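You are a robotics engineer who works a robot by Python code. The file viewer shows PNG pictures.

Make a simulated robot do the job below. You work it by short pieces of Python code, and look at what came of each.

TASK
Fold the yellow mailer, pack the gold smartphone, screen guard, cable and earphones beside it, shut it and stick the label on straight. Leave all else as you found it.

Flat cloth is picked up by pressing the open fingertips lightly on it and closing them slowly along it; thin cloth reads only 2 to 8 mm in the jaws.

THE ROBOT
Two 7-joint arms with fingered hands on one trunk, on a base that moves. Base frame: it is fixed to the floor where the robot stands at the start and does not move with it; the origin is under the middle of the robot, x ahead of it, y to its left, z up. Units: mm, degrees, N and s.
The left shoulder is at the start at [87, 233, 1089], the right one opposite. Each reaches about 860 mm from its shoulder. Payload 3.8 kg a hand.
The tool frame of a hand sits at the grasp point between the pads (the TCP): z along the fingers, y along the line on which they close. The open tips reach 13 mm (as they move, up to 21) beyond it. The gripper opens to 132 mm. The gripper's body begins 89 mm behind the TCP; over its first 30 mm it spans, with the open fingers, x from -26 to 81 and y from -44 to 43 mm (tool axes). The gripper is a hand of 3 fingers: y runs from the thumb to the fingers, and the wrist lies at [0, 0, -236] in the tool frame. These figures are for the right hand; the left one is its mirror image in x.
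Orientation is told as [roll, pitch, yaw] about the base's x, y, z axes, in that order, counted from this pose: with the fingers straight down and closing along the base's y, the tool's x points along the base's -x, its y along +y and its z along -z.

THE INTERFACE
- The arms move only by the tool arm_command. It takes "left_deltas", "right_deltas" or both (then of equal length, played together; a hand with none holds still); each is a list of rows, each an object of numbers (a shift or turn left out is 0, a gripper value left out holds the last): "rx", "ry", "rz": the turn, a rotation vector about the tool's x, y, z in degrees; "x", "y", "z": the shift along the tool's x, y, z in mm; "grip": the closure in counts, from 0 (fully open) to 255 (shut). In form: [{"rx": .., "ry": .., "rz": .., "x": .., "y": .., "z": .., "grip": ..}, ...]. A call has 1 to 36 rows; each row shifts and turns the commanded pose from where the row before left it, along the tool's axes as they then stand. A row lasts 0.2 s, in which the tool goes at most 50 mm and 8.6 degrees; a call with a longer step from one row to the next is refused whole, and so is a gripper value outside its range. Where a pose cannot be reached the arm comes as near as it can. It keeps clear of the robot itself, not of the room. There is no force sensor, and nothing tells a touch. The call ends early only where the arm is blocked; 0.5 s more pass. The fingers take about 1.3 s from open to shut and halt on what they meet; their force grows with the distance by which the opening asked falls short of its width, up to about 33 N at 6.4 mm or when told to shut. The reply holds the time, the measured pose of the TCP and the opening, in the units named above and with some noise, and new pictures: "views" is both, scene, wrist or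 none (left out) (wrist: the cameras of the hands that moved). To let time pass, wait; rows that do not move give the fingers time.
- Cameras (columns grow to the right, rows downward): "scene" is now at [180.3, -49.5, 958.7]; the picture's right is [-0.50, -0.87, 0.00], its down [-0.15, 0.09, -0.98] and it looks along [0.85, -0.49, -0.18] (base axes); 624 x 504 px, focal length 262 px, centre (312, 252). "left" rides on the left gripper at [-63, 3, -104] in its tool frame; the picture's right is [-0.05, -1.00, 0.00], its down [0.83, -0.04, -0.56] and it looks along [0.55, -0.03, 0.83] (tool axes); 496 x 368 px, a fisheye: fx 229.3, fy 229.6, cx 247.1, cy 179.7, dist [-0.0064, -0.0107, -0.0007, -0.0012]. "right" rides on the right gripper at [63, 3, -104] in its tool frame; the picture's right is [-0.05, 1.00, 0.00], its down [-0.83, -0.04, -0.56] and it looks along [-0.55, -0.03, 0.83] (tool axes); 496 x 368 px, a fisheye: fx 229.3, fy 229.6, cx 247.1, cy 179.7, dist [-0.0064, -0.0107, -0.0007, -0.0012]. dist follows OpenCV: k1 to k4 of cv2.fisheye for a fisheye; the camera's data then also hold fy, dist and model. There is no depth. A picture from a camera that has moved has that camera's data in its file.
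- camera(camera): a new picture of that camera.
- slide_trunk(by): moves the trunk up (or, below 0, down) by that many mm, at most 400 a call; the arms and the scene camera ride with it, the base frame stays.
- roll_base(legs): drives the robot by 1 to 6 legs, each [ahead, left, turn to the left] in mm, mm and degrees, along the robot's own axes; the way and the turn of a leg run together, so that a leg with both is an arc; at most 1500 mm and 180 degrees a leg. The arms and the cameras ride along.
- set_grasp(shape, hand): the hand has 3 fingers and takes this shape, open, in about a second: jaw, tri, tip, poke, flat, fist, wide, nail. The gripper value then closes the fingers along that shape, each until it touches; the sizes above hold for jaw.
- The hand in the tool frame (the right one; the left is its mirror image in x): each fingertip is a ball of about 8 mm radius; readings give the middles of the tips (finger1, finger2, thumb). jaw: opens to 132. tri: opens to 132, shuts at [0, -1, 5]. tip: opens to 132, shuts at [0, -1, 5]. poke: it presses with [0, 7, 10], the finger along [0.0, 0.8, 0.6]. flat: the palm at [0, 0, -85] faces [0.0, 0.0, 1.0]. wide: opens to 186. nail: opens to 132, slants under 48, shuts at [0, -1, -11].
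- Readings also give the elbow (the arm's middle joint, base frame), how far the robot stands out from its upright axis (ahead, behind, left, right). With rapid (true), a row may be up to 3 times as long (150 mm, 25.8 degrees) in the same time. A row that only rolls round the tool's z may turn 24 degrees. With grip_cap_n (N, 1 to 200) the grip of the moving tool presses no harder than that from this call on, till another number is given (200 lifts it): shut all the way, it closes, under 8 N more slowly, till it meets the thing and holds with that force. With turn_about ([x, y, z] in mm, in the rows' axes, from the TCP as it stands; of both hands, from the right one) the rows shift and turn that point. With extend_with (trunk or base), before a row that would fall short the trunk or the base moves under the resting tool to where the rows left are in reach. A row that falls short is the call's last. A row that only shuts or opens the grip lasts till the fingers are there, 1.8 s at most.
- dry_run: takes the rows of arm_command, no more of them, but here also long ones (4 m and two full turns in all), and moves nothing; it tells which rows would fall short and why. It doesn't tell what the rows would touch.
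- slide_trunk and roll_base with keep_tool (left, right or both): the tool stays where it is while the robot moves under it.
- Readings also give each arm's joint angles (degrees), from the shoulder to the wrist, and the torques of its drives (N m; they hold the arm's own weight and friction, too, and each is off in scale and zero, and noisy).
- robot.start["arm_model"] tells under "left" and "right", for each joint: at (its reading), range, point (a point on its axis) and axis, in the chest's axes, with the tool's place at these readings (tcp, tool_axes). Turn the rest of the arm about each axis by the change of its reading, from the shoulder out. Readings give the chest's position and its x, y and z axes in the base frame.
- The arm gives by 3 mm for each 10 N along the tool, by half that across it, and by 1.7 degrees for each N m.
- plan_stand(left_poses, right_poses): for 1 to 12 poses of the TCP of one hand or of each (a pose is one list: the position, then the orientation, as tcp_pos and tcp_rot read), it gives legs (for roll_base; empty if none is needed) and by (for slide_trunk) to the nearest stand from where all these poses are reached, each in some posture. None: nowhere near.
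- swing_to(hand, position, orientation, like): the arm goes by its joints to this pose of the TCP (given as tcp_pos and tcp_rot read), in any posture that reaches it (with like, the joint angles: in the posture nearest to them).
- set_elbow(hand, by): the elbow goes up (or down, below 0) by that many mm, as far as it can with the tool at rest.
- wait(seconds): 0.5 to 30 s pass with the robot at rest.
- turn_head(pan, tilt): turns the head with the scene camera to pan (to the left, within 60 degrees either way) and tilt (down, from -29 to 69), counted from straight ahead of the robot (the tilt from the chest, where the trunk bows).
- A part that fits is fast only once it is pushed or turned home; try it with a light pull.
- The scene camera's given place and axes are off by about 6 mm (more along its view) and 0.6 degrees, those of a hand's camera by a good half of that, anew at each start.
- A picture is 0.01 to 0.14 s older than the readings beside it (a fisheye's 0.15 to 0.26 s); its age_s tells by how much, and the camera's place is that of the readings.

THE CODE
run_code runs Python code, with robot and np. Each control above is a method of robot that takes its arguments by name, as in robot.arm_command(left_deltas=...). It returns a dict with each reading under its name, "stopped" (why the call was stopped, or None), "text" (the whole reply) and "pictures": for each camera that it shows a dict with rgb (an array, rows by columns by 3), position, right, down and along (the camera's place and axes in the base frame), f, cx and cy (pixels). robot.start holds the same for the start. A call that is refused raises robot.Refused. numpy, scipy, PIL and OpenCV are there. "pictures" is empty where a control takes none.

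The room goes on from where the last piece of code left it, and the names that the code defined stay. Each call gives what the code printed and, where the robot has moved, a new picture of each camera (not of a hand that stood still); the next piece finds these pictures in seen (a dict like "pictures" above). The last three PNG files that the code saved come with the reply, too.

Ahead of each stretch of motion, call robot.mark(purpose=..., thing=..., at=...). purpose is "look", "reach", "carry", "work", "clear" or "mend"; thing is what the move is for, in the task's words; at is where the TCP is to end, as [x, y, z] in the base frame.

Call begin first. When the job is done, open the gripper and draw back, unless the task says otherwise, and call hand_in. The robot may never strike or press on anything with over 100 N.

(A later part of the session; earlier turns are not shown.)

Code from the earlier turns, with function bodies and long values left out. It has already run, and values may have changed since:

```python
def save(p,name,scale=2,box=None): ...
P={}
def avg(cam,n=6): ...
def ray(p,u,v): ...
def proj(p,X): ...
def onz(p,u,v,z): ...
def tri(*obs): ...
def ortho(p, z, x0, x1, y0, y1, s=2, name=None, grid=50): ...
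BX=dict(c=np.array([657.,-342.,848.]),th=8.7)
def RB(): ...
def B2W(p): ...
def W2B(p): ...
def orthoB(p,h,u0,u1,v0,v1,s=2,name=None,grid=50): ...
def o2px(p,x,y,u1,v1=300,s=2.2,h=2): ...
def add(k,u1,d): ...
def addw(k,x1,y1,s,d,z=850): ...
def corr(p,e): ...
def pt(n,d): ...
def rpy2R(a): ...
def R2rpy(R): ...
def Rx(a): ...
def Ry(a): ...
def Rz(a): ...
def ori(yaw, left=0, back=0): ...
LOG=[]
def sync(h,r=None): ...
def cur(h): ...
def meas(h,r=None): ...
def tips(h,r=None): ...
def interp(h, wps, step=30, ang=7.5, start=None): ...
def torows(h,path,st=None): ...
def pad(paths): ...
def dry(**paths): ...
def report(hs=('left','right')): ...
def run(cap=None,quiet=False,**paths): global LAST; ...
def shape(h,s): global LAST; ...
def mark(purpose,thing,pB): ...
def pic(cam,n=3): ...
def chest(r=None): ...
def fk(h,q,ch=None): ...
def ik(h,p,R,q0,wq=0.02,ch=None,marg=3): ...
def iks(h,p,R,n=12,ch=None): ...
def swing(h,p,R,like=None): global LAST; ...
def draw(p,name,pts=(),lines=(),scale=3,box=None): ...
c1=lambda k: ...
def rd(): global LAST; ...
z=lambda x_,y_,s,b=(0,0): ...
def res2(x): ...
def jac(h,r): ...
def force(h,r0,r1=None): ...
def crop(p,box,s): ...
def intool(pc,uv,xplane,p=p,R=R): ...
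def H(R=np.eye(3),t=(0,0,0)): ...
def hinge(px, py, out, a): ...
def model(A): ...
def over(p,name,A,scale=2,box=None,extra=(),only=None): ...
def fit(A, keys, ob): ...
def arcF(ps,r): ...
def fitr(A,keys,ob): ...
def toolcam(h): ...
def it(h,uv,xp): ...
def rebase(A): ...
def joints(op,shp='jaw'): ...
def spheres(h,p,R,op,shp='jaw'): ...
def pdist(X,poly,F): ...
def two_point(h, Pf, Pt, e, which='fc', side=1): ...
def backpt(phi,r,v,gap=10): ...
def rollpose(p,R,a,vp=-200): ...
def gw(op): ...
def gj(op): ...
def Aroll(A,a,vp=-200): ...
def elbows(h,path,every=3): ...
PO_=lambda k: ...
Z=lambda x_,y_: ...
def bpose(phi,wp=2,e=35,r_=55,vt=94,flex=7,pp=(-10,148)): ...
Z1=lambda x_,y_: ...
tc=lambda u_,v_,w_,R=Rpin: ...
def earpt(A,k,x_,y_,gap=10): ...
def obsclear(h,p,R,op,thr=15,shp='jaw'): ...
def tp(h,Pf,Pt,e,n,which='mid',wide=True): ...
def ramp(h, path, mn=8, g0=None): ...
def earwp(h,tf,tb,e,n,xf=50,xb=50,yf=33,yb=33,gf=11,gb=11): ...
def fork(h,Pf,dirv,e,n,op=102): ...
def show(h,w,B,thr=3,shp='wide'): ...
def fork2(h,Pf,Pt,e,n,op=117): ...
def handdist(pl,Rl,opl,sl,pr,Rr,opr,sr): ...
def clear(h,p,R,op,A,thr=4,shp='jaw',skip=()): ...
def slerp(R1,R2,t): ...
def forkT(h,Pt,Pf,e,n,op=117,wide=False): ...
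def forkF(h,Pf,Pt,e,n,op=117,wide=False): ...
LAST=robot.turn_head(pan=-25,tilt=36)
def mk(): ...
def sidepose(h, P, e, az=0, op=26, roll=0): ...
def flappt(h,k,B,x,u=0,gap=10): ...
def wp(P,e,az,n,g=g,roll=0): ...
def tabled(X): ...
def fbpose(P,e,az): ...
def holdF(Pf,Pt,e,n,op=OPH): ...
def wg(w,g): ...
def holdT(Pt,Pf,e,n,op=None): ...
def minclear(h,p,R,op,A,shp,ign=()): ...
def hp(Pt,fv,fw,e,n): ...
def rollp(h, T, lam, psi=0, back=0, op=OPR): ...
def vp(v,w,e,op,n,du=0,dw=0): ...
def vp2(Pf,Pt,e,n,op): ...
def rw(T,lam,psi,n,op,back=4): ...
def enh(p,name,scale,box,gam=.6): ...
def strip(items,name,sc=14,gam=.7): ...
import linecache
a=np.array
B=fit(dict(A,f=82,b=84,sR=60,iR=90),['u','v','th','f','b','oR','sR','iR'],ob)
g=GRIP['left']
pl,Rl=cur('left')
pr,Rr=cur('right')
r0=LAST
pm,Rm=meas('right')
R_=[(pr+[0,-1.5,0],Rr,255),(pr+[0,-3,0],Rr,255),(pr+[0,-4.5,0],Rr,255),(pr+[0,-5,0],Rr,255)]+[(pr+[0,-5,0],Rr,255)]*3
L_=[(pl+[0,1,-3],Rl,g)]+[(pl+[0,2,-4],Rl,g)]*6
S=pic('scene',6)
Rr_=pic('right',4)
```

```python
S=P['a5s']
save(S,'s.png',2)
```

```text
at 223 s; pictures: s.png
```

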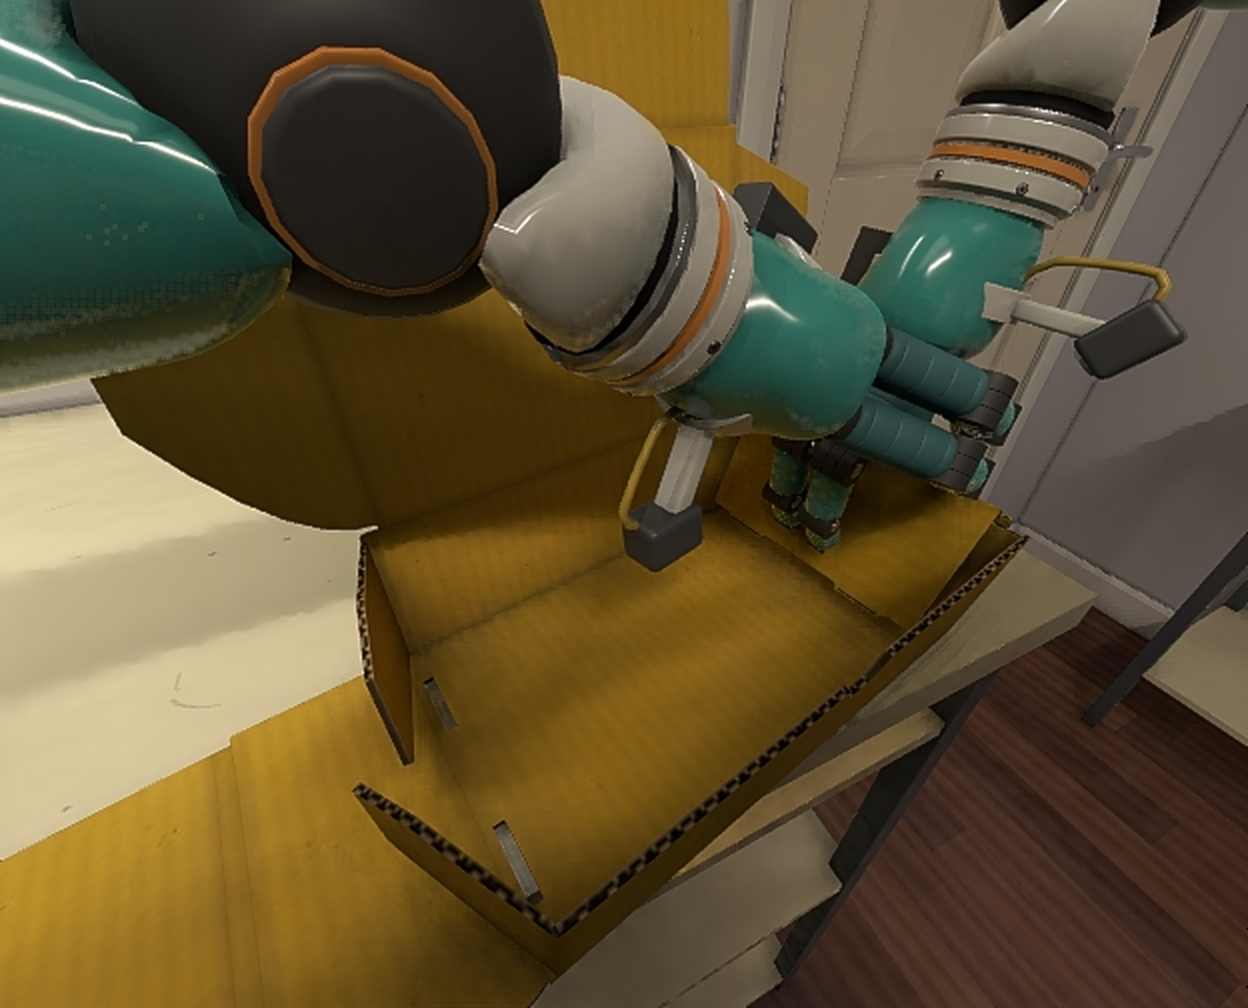

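```python
ob=[(S,'base',(-24,108.9),a([500,824])/2),(S,'base',(52,108.9),a([429,679])/2),(S,'base',(24,108.9),a([452,729])/2),(S,'f',(69.7,-113.3),a([559,930])/2),(S,'oL',(70.5,-72),a([231,737])/2),(S,'f',(69.7,113.3),a([1026,538])/2),(S,'b',(69.7,113.3),a([367,533])/2),
(S,'iR',(66.7,-24),a([834,583])/2),(S,'iR',(0,-68.5),a([998,511])/2),(S,'lid',(140,-105.5),a([735,125])/2),(S,'efL',(67.5,51),a([358,789])/2),(S,'ebL',(67.5,-51),a([368,682])/2)]
B=fit(dict(B,sR=62,iR=98),['u','v','th','f','b','efL','ebL'],ob)
A=rebase(B);print(BX);report()
pl,Rl=cur('left');RPl=Rl.copy();EL=np.array([-3.5,-.5,-1.])
wE=vp2((-103,113,44),(99,109,46),25,3,186);show('left',wE,A,5,'wide')
W=[(pl+[0,6,26],Rl,g,2),(np.array([4,-50,116.]),Rl,g,2),(np.array([4,80,124.]),Rl,g,3),(np.array([4,178,116.]),slerp(Rl,wE[1],.5),gw(110),3),(wE[0]+[3,62,30],wE[1],gw(186),2),(wE[0]+[3,25,8],wE[1],gw(186),2),(wE[0]-EL,wE[1],gw(186),2)]
PL=interp('left',W)
for w in PL: op=186*(1-w[2]/255);print(w[0].round(),round(op),clear('left',w[0]+EL,w[1],op,A,5,'wide'),clear('left',w[0]+EL,w[1],max(69,op-40),A,3,'wide'))
dry(left=PL);elbows('left',PL,4)
```

```text
{'u': 0.5, 'v': -14.2, 'th': -0.5, 'f': 81.0, 'b': 82.5, 'efL': 64.7, 'ebL': 75.6} res [ 1.  -0.2  0.9  0.3  0.7 -1.9 -1.   0.4  0.7  1.1  2.2 -1.9 -3.1  1.1  2.2 -1.6 -0.2 -0.5 -0.4  0.2 -2.4 -1.5  0.2  0.5]
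{'c': array([ 561. , -449.9,  849.3]), 'th': np.float64(18.059077005752556)}
left at [   1.9 -109.6   90.6] err [-3.6 -2.7 11.7] rot [-1.1 -1.  -0.4] w 69.0 q [  69   18  -71  103 -135   38  119] 
   tips [[-42.2, -109.4, 81.5], [-39.0, -122.1, 102.6], [45.4, -110.5, 84.1]]
right at [   4.5 -105.1   35.3] err [-3.5  6.1 -6.7] rot [-0.8 -0.3 -0. ] w 26.0 q [ 61  82 -67 123 -89  63 129] 
   tips [[-8.5, -83.7, 34.9], [15.7, -83.1, 36.2], [5.3, -121.0, 28.2]]
TCP [-2. 99. 40.] fc [-104.  118.   33.] fb [-104.  108.   55.] th [100. 109.  46.] op 186 {'fbL0:f': 4, 'thL0:b': 4, 'fbL0:efL': 5, 'fbL1:efL': 5, 'thL0:ebL': 4} {}
[   5. -104.   92.] 69 {'fctip:sR': 0, 'thtip:sR': -1, 'thL0:sR': 5, 'fctip:iR': -1, 'thtip:iR': -1, 'thL0:iR': 4} {'fctip:sR': 0, 'thtip:sR': -1, 'fctip:iR': -1, 'thtip:iR': -1}
[   5. -101.  105.] 69 {} {}
[  5. -75. 110.] 69 {} {}
[  4. -50. 116.] 69 {} {}
[  4.  -7. 119.] 69 {} {}
[  4.  37. 121.] 69 {} {}
[  4.  80. 124.] 69 {} {}
[  4. 113. 121.] 110 {} {}
[  4. 145. 119.] 110 {} {}
[  4. 178. 116.] 110 {} {}
[  2. 170.  93.] 186 {} {}
[  1. 161.  70.] 186 {} {}
[  1. 143.  59.] 186 {} {}
[  1. 124.  48.] 186 {} {'fbtip:f': -2, 'thtip:b': 0, 'fbtip:efL': -2, 'fbL0:efL': 2, 'thtip:ebL': -1}
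[  1. 112.  44.] 186 {} {'fctip:f': -1, 'fcL0:f': 2, 'fbtip:f': -6, 'fbL0:f': -8, 'thtip:b': -8, 'thL0:b': -6, 'fctip:efL': -1, 'fcL0:efL': 2, 'fbtip:efL': -1, 'fbL0:efL': -8, 'fbL1:efL': 0, 'thtip:ebL': -4, 'thL0:ebL': -8, 'thL1:ebL': 3}
[  1. 100.  41.] 186 {'fbL0:f': 4, 'thL0:b': 4, 'fbL0:efL': 5, 'fbL1:efL': 5, 'thL0:ebL': 4} {'fctip:f': -2, 'fcL0:f': -5, 'fcL1:f': 1, 'fbtip:f': -5, 'fbL0:f': -9, 'fbL1:f': -7, 'thtip:b': -8, 'thL0:b': -9, 'thL1:b': -5, 'fctip:efL': 2, 'fcL0:efL': -5, 'fcL1:efL': -1, 'fbL0:efL': -5, 'fbL1:efL': -11, 'thL0:ebL': -6, 'thL1:ebL': -9}
every row is in reach
left fingertips at the last pose, as now bent (base frame): [[487.0, -367.0, 876.0], [491.0, -376.0, 898.0], [571.0, -346.0, 889.0]]
0 [  69   19  -71  103 -133   39  119] 0.0 elbow [ 55. 392. 204.] wrist [  9.  96. 217.]
4 [  66   36  -68  122 -131   41  120] 0.0 elbow [ 60. 487. 220.] wrist [  7. 194. 244.]
8 [  59   68  -71  138 -120   22  105] 0.0 elbow [  3. 646. 285.] wrist [  7. 351. 236.]
12 [  50   64  -75  131 -126   13   92] 0.0 elbow [-13. 645. 237.] wrist [  4. 357. 158.]
15 [  47   54  -72  126 -131   18   94] 0.0 elbow [ -7. 608. 192.] wrist [  5. 314. 140.]
at 223 s; pictures: scene
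```

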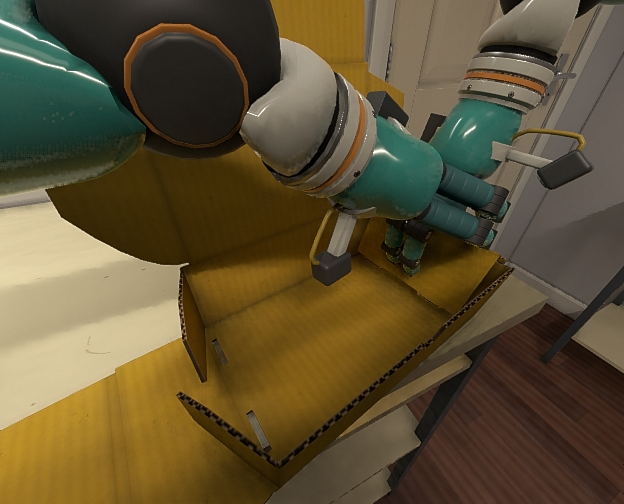

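```python
pr,Rr=cur('right')
e0=wE[0]-EL
PL2=PL+[(e0+[0,0,1],wE[1],gw(168)),(e0+[1,0,3],wE[1],gw(148))]+[(e0+[1,0,4],wE[1],gw(148))]*5
R_=[(pr+[0,2.5,0],Rr,gj(27)),(pr+[0,5,0],Rr,gj(27))]
mark('mend','front and back walls of the yellow mailer, to hold both upright',wE[0])
run(left=PL2,right=R_,cap=200);print(LAST['left_fingertips'],LAST['right_fingertips'])
S=pic('scene',2);P['a6s']=S;P['a6l']=pic('left',2)
over(S,'s.png',dict(A,f=90,b=90),2)
```

```text
left at [ -0.3 102.7  46. ] err [-2.6  3.   1.5] rot [ 0.6 -1.1 -0.3] w 138.3 q [  47   54  -71  128 -131   20   94] 
   tips [[-79.3, 106.8, 31.8], [-79.7, 97.3, 53.7], [81.3, 100.5, 47.8]]
right at [   6.4 -108.5   36. ] err [-1.6 -2.3 -6. ] rot [-1.3 -0.4 -0.2] w 26.1 q [ 62  81 -67 123 -90  64 130] 
   tips [[-6.3, -87.3, 36.1], [17.0, -88.2, 36.8], [7.2, -125.2, 29.0]]
[[-11.7, 79.4, 3.3], [12.2, 79.0, 2.4], [-0.3, -81.7, 0.4]] [[11.8, 21.3, 4.2], [-11.4, 19.2, 4.7], [0.5, -17.9, 2.8]]
at 229 s; pictures: scene, left, s.png
```

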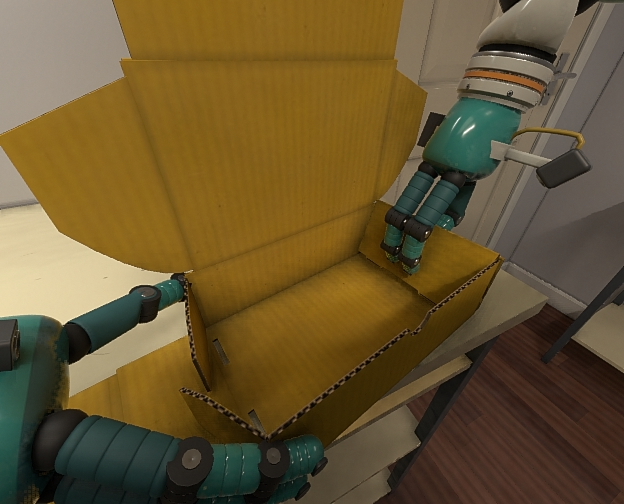

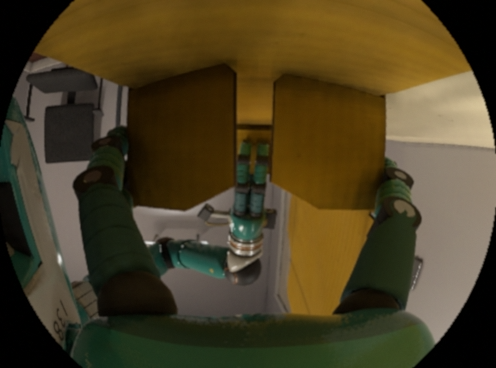

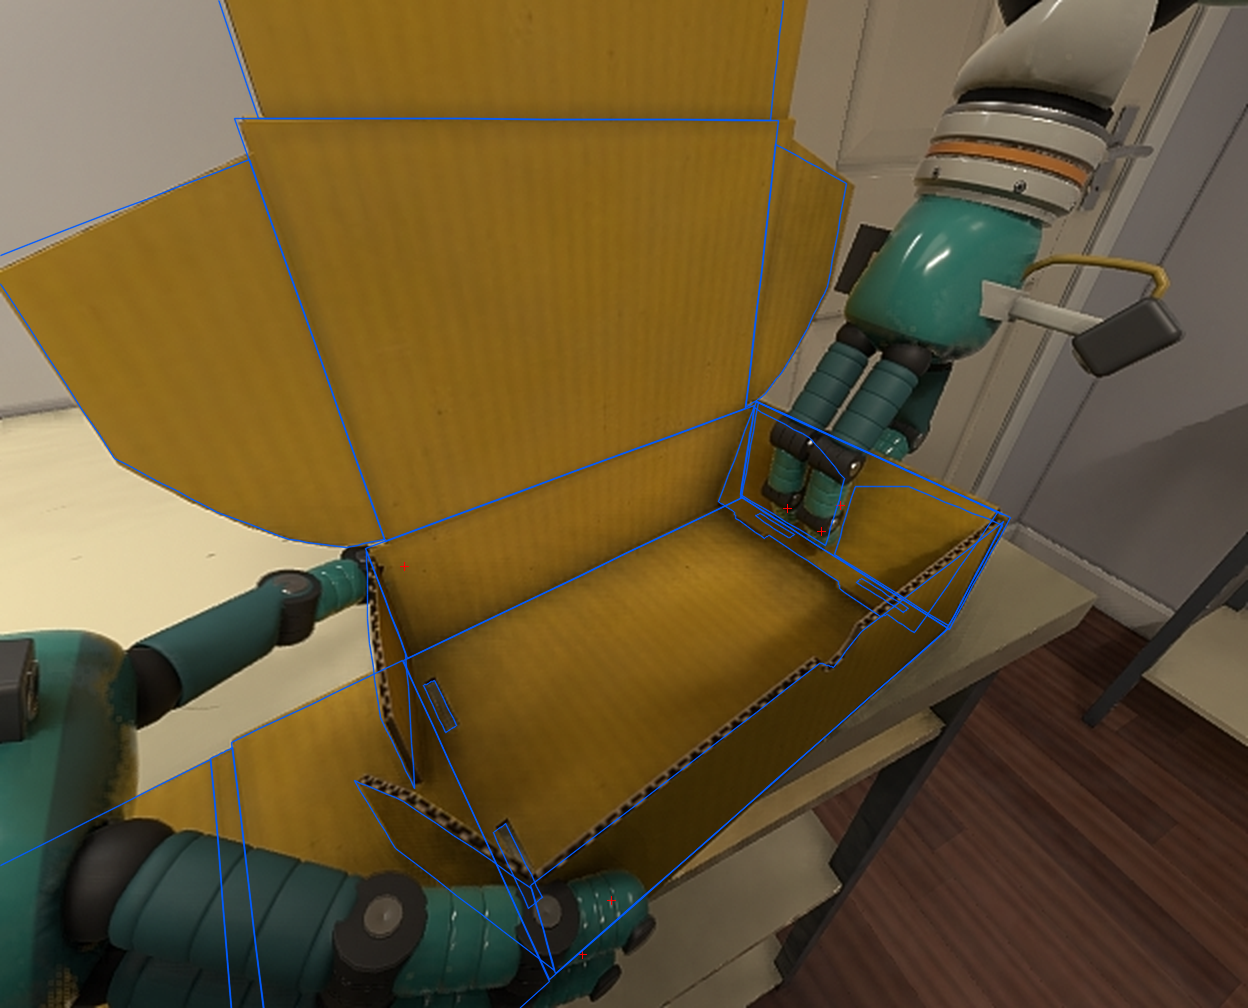

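```python
pr,Rr=cur('right');pm,Rm=meas('right')
R_=[(pr+[0,-4,0],Rr,gj(17)),(pr+[0,-8,-1],Rr,gj(12)),(pr+[0,-10,-2],Rr,255)]+[(pr+[0,-10,-2],Rr,255)]*3
mark('work','right inner wall of the yellow mailer',pm+[0,-7,-2])
run(right=R_,cap=200);report(['left']);print(LAST['right_fingertips'])
S=pic('scene',4);P['a7s']=S;P['a7r']=pic('right',3)
enh(S,'s.png',8,(350,190,510,330));enh(P['a7r'],'r.png',4,(120,0,496,330))
```

```text
right at [   5.7 -117.4   34.2] err [-2.4 -1.2 -5.8] rot [-1.2 -0.2 -0.1] w 16.6 q [ 61  82 -67 122 -89  63 128] 
   tips [[-6.6, -105.7, 33.5], [17.3, -105.2, 34.6], [6.3, -126.4, 31.7]]
left at [ -0.6 100.8  45.3] err [-2.9  1.1  0.8] rot [ 0.4 -1.1 -0.2] w 141.4 q [  47   54  -71  127 -132   20   94] 
   tips [[-79.6, 104.7, 31.0], [-80.6, 96.1, 53.7], [83.4, 99.2, 48.3]]
[[11.8, 11.8, 2.8], [-12.2, 11.2, 3.2], [-0.1, -9.4, 0.3]]
at 231 s; pictures: scene, right, s.png, r.png
```

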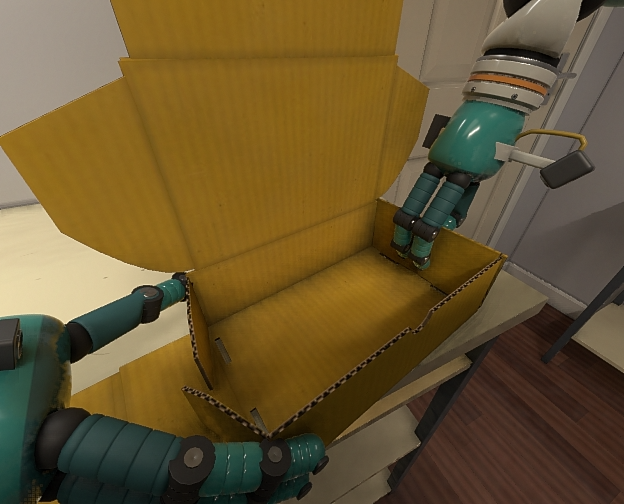

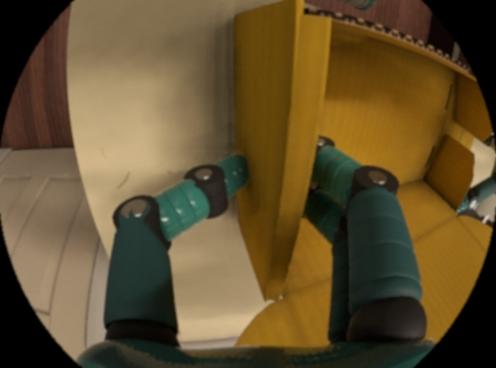

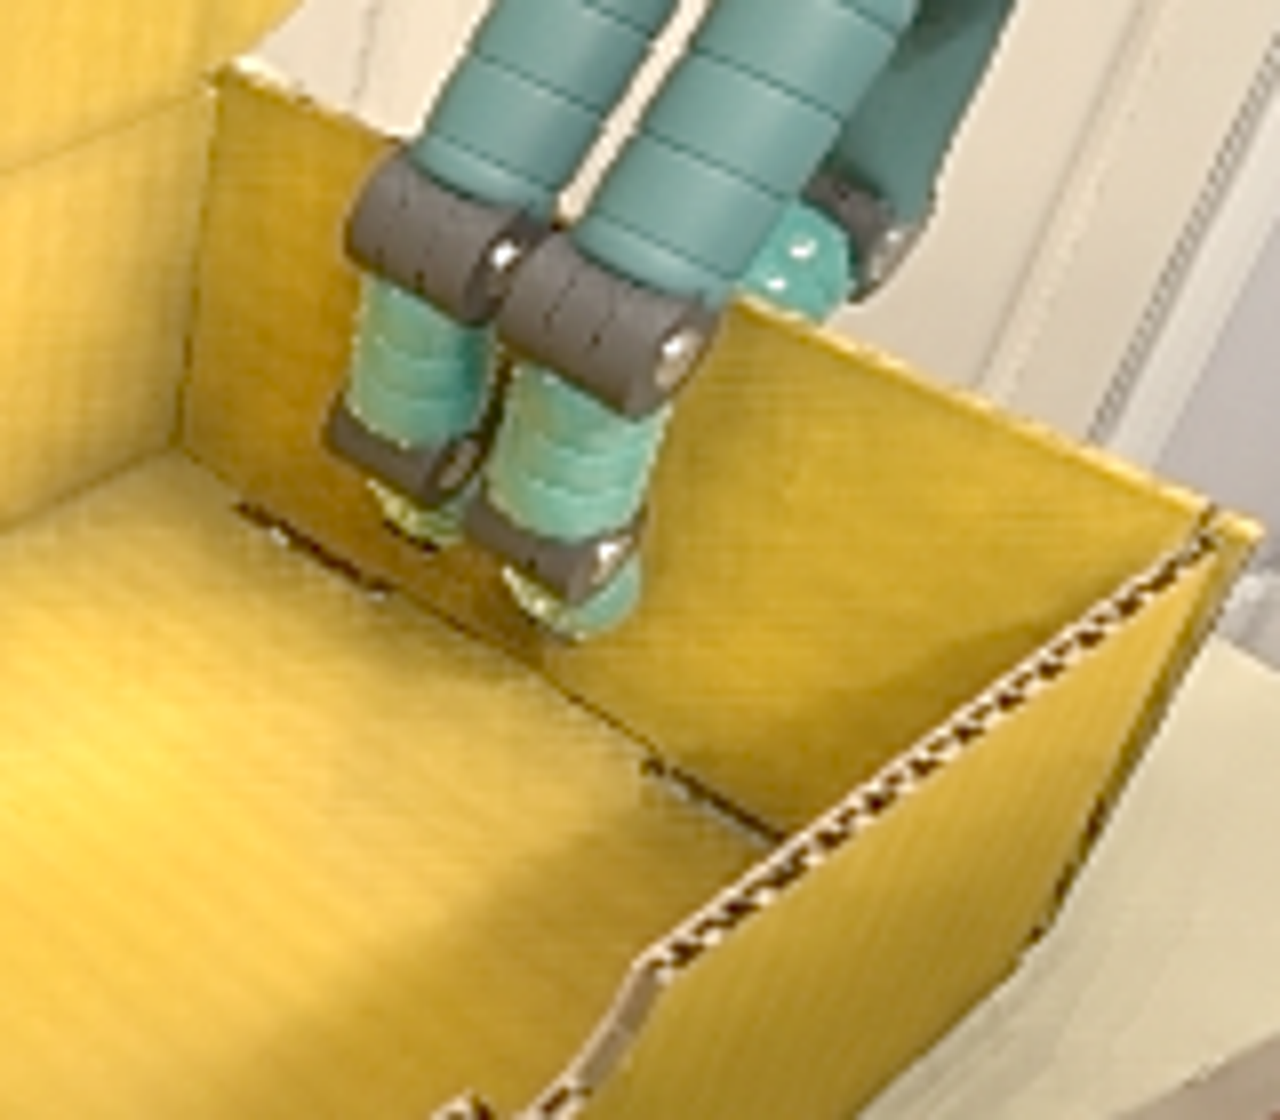

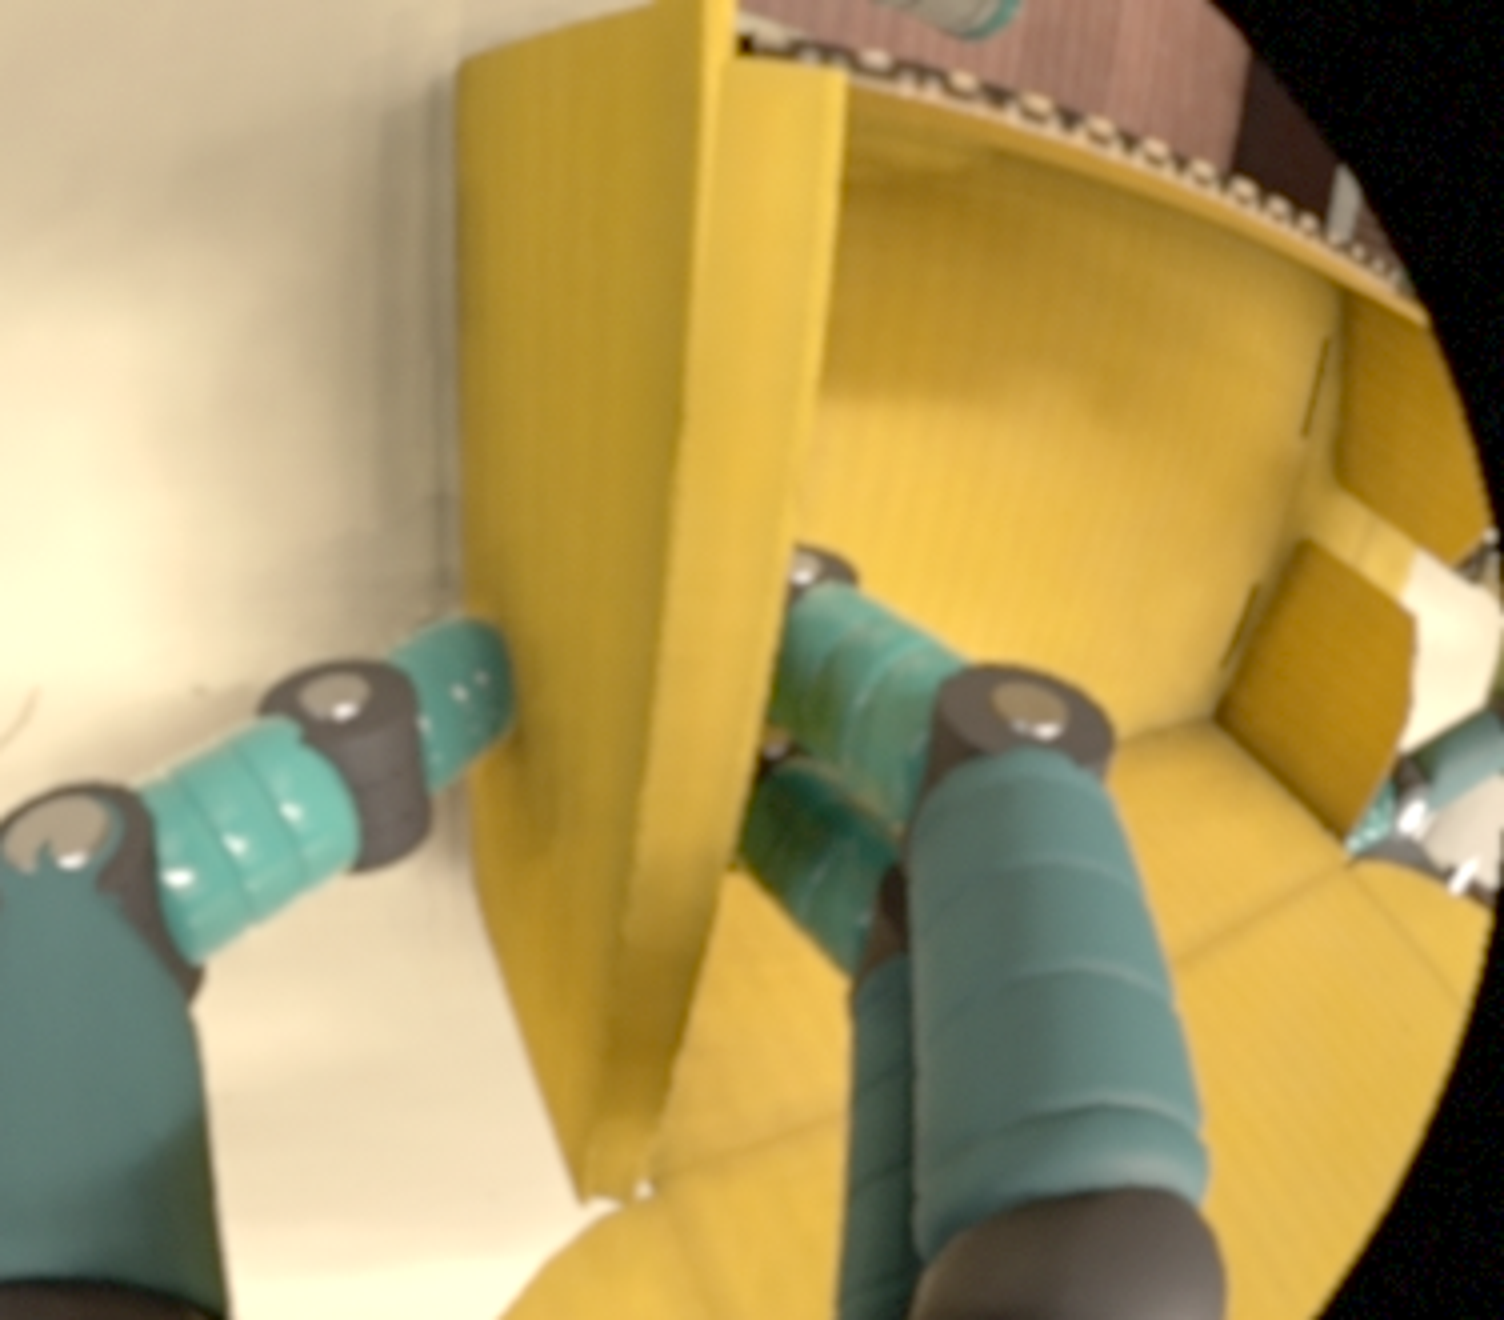

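```python
Z0=849.3
for px in[(845,75),(815,350),(790,540),(720,860)]: print(W2B(onz(P['a7r'],120+px[0]/4,px[1]/4,Z0+75)).round(1))
print('earlier',W2B(onz(P['a1r'],220+892/8,160/8,Z0+75)).round(1),W2B(onz(P['a1r'],220+860/8,650/8,Z0+75)).round(1),tips('left',LOG[77]).round(1))
```

```text
[ -73.  -107.1   75. ]
[ -53.3 -107.5   75. ]
[ -38.4 -107.3   75. ]
[  -4.4 -108.    75. ]
earlier [-71.2 -89.6  75. ] [-54.3 -89.1  75. ] [[ -43.   -88.8   81.8]
 [ -39.7 -101.5  102.9]
 [  44.2  -89.3   84.5]]
at 231 s; pictures: none, as the robot has not moved
```

```python
pl,Rl=cur('left');g=gw(69);RP2=Ry(1.6)@RPl
pP=np.array([5.5,-107.3,92.])
W=[(pl+[0,10,4],Rl,gw(176),2),(pl+[0,55,26],Rl,gw(176),2),(np.array([4,176,112.]),slerp(Rl,RP2,.4),g,3),(np.array([5,80,122.]),RP2,g,3),(np.array([5,-60,114.]),RP2,g,4),(pP+[0,0,10],RP2,g,2),(pP+[0,0,-4],RP2,g,2),(pP+[0,0,-15],RP2,g,2),(pP+[0,0,-15],RP2,g,1)]
PL=interp('left',W)
A.update(f=91,b=91,sR=80,iR=102)
for w in PL: op=186*(1-w[2]/255);c=clear('left',w[0]+EL,w[1],op,A,4,'wide');hd=handdist(w[0]+EL,w[1],op,'wide',*meas('right'),6,'jaw');(c or hd[0]<15) and print(w[0].round(),round(op),c,hd)
mark('work','top of the right side wall, to click its tabs',pP+EL)
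run(left=PL[:-5],cap=200,quiet=True);r1=LAST
run(left=PL[-5:]);report(['right']);print(force('left',r1).round(1))
P['a8l']=pic('left',4);P['a8r']=pic('right',2)
enh(P['a8l'],'l.png',5,(110,0,400,180));enh(P['a8r'],'r.png',3,(120,0,496,330))
```

```text
[  4. 144. 115.] 69 {'thL1:dL': 3} (209, 'fbtip', 'fcL2')
[  5. 112. 119.] 69 {'thL1:dL': -2, 'thL2:dL': -4} (178, 'fbtip', 'fcL2')
[  5.  80. 122.] 69 {'thL1:lid': 3, 'thL1:dL': 0, 'thL2:dL': -3} (147, 'fbtip', 'fcL2')
[  5.  45. 120.] 69 {'thL1:lid': 0, 'thL2:lid': -2} (114, 'fbtip', 'fcL2')
[  5.  10. 118.] 69 {'thL1:lid': 0, 'thL2:lid': -2} (82, 'fbtip', 'fcL2')
[  5. -25. 116.] 69 {'thL1:lid': 0, 'thL2:lid': -2} (51, 'fbtip', 'fcL2')
[  5. -60. 114.] 69 {'thL1:lid': 0, 'thL2:lid': -2} (22, 'fbtip', 'fcL2')
[  5. -84. 108.] 69 {'thL1:lid': 0, 'thL2:lid': -2} (8, 'fbtip', 'fcL2')
[   6. -107.  102.] 69 {'thL1:lid': 0, 'thL2:lid': -3} (11, 'fbL0', 'palm')
[   6. -107.   95.] 69 {'thL1:lid': -1, 'thL2:lid': -3, 'fctip:sR': 4, 'thtip:sR': 1, 'thtip:iR': 2} (12, 'fbL0', 'fcL2')
[   6. -107.   88.] 69 {'thL1:lid': -1, 'thL2:lid': -3, 'thtip:ebR': 3, 'fctip:oR': 4, 'thtip:oR': 1, 'fctip:sR': -3, 'fcL0:sR': 2, 'thtip:sR': -6, 'thL0:sR': -1, 'fctip:iR': -2, 'fcL0:iR': 3, 'thtip:iR': -5, 'thL0:iR': -1} (13, 'fbL0', 'fcL2')
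[   6. -107.   82.] 69 {'thL1:lid': -1, 'thL2:lid': -3, 'fctip:efR': 1, 'thtip:ebR': -2, 'thL0:ebR': 4, 'fctip:oR': 1, 'thtip:oR': 0, 'fctip:sR': -7, 'fcL0:sR': -1, 'thtip:sR': -7, 'thL0:sR': -3, 'fctip:iR': -8, 'fcL0:iR': -2, 'thtip:iR': -8, 'thL0:iR': -4} (14, 'fbL0', 'fcL2')
[   6. -107.   77.] 69 {'thL1:lid': -1, 'thL2:lid': -3, 'fctip:efR': -3, 'fcL0:efR': 3, 'thtip:ebR': -3, 'thL0:ebR': 2, 'fctip:oR': 1, 'thtip:oR': -1, 'fctip:sR': -3, 'fcL0:sR': -2, 'thtip:sR': -1, 'thL0:sR': -2, 'fctip:iR': -8, 'fcL0:iR': -4, 'thtip:iR': -8, 'thL0:iR': -5} (15, 'thtip', 'fbL1')
[   6. -107.   77.] 69 {'thL1:lid': -1, 'thL2:lid': -3, 'fctip:efR': -3, 'fcL0:efR': 3, 'thtip:ebR': -3, 'thL0:ebR': 2, 'fctip:oR': 1, 'thtip:oR': -1, 'fctip:sR': -3, 'fcL0:sR': -2, 'thtip:sR': -1, 'thL0:sR': -2, 'fctip:iR': -8, 'fcL0:iR': -4, 'thtip:iR': -8, 'thL0:iR': -5} (15, 'thtip', 'fbL1')
left at [   1.9 -108.    90.2] err [-3.6 -0.7 13.2] rot [-1.2 -2.5 -0.3] w 67.9 q [  68   18  -70  103 -135   39  118] 
   tips [[-43.0, -108.5, 82.2], [-39.1, -120.5, 101.5], [44.3, -109.2, 83.9]]
right at [   5.3 -116.1   31.6] err [-2.7  0.1 -8.4] rot [-1.1 -0.2 -0.1] w 13.9 q [ 62  82 -69 122 -89  62 128] 
   tips [[-7.1, -104.4, 29.6], [16.8, -104.1, 32.1], [5.5, -123.4, 28.2]]
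[ 0.6 -2.8 21.1]
at 236 s; pictures: scene, left, l.png, r.png
```

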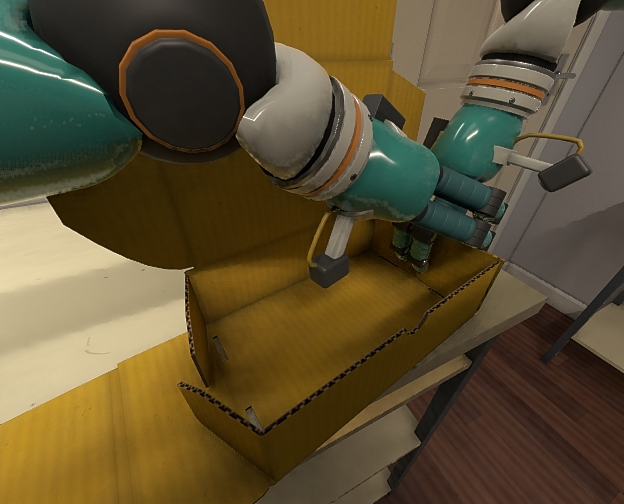

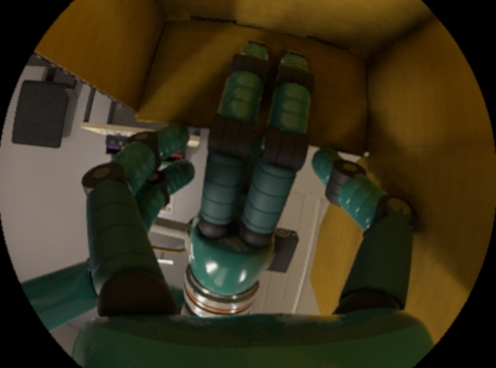

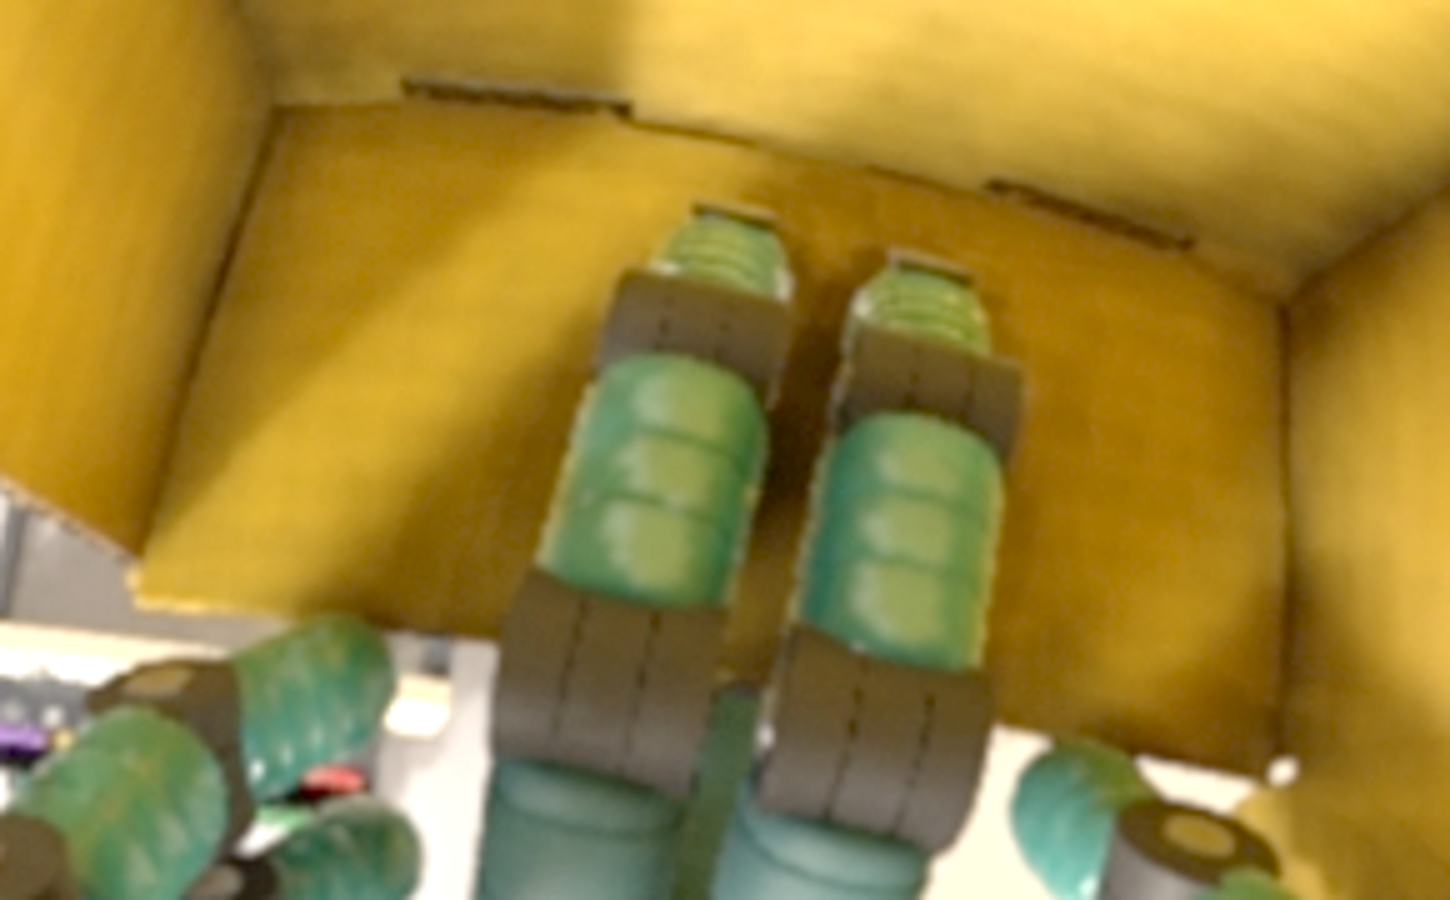

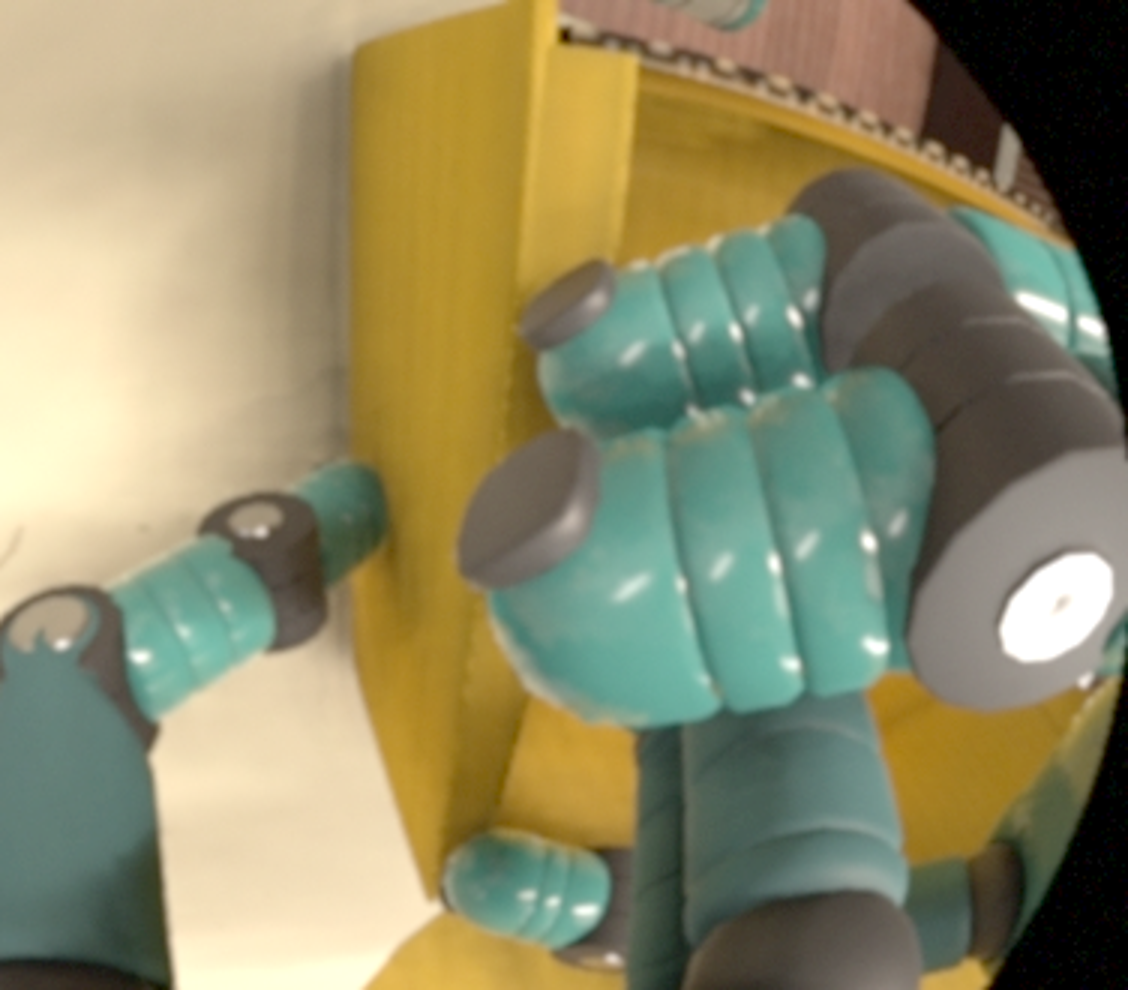

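```python
pl,Rl=cur('left');pr,Rr=cur('right');r2=LAST
L_=[(pl+[0,0,-1.5],Rl,g),(pl+[0,0,-3],Rl,g)]+[(pl+[0,0,-3],Rl,g)]*3
R_=[(pr+[0,0,-3],Rr,255),(pr+[0,0,-5],Rr,255)]+[(pr+[0,0,-5],Rr,255)]*3
run(left=L_,right=R_,cap=9);print(force('left',r1).round(1),LAST['right_fingertips'])
P['a9l']=pic('left',4);P['a9r']=pic('right',2)
enh(P['a9l'],'l.png',5,(110,0,400,180))
strip([(P['a8l'],(180,5,255,35)),(P['a9l'],(180,5,255,35)),(P['a8l'],(295,25,370,60)),(P['a9l'],(295,25,370,60))],'l2.png',10)
```

```text
left at [   0.6 -109.    91.3] err [-4.9 -1.7 17.3] rot [-1.6 -2.6 -0.2] w 68.9 q [  67   18  -70  103 -135   38  118] 
   tips [[-43.7, -109.5, 83.3], [-40.4, -121.3, 102.7], [43.0, -111.1, 84.6]]
right at [   5.5 -115.8   31.8] err [-2.5  0.4 -3.2] rot [-1.2 -0.6 -0.1] w 13.0 q [ 62  82 -69 122 -89  62 128] 
   tips [[-7.3, -102.6, 29.5], [16.7, -102.6, 31.1], [6.2, -125.0, 28.4]]
[ 1.5 -1.4 26.1] [[12.4, 13.1, 4.6], [-11.7, 12.0, 4.6], [0.0, -9.7, 1.1]]
at 237 s; pictures: scene, l.png, l2.png
```

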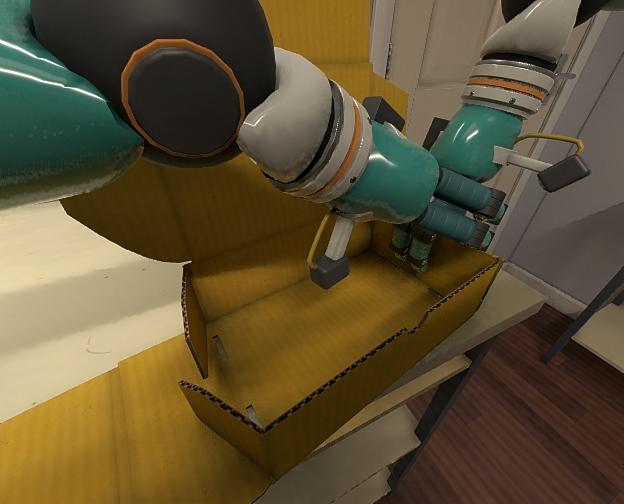

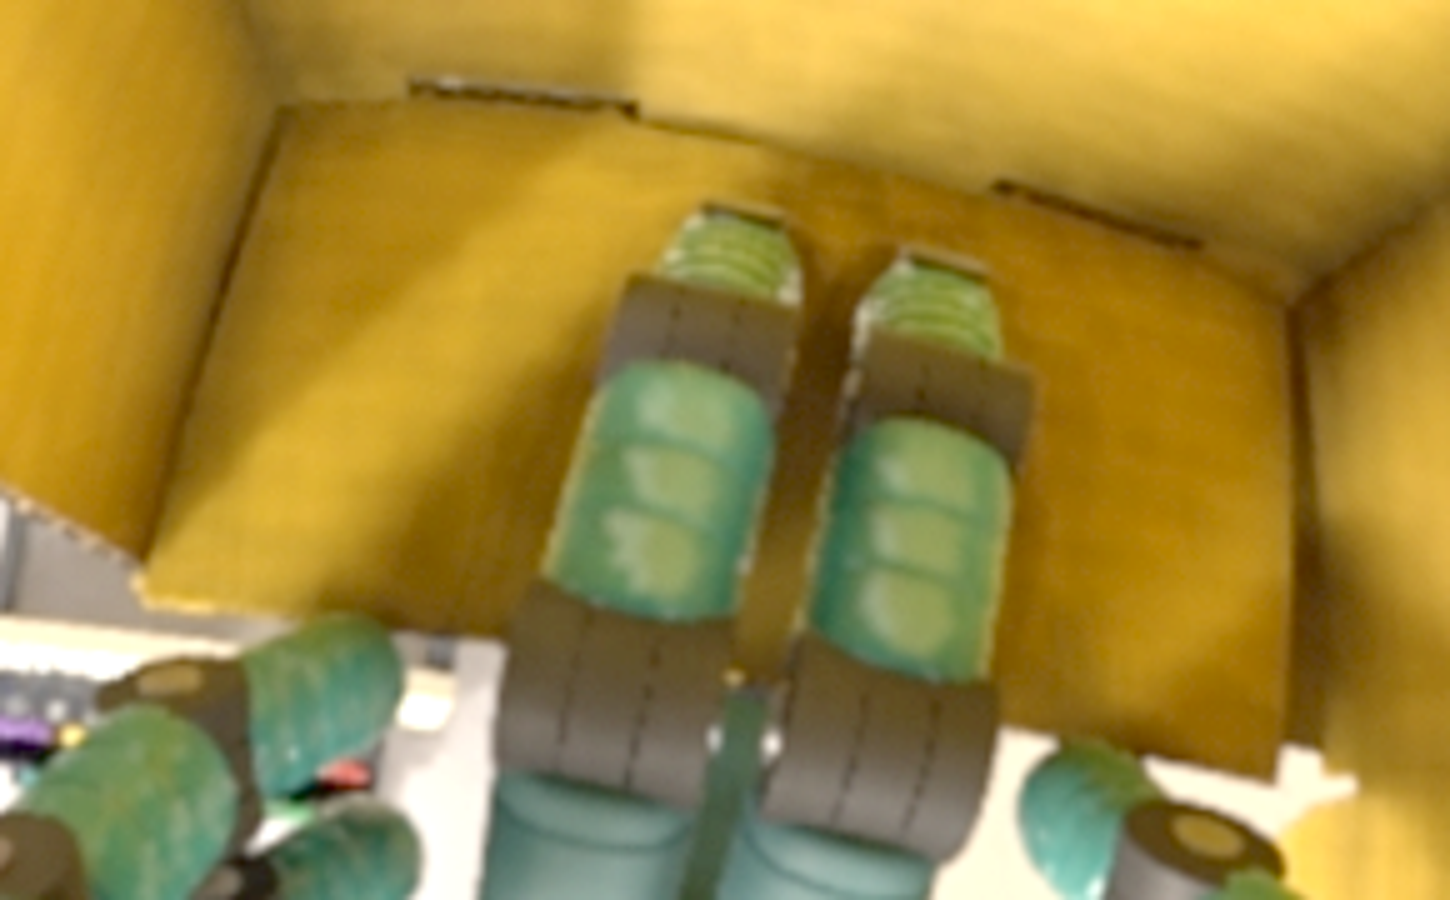

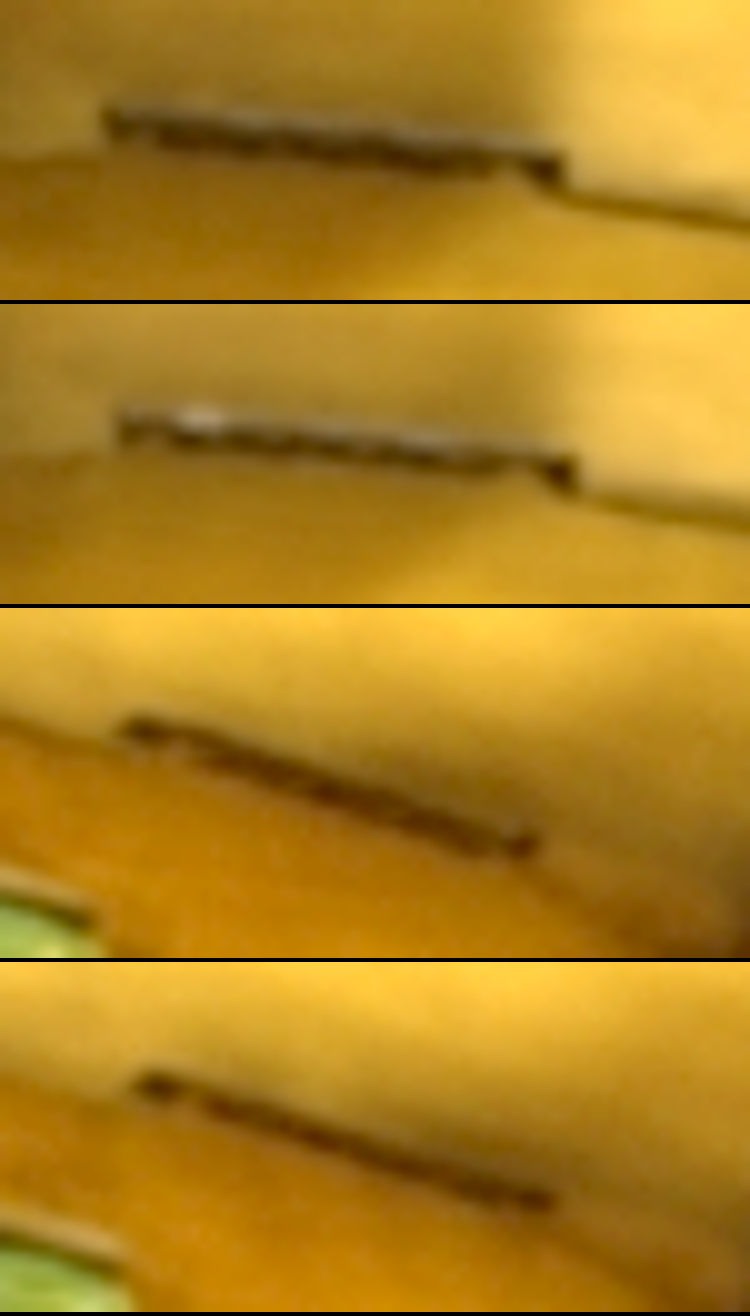

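```python
pr,Rr=cur('right')
run(right=[(pr+[0,0,1],Rr,gj(14))]+[(pr+[0,0,2],Rr,gj(14))]*2,cap=200);report(['left']);print(force('left',r1).round(1),LAST['right_fingertips'])
P['b0l']=pic('left',4);P['b0r']=pic('right',2);P['b0s']=pic('scene',3)
enh(P['b0l'],'l.png',5,(110,0,400,180))
strip([(P['a9l'],(180,5,255,35)),(P['b0l'],(180,5,255,35)),(P['a9l'],(295,25,370,60)),(P['b0l'],(295,25,370,60))],'l2.png',10)
```

```text
right at [   5.7 -116.1   32. ] err [-2.3  0.1 -5. ] rot [-1.1 -0.4 -0. ] w 13.9 q [ 62  82 -69 122 -89  62 128] 
   tips [[-7.1, -102.3, 30.8], [17.7, -102.0, 33.1], [6.4, -125.3, 28.6]]
left at [   0.3 -109.4   91.2] err [-5.2 -2.1 17.2] rot [-1.6 -2.6 -0.2] w 69.3 q [  67   18  -70  103 -135   38  118] 
   tips [[-43.1, -110.5, 82.6], [-40.7, -121.8, 102.6], [42.7, -111.5, 84.5]]
[ 0.6 -0.3 25.6] [[12.3, 13.9, 3.7], [-12.6, 13.2, 3.1], [0.0, -9.7, 1.1]]
at 239 s; pictures: scene, l.png, l2.png
```

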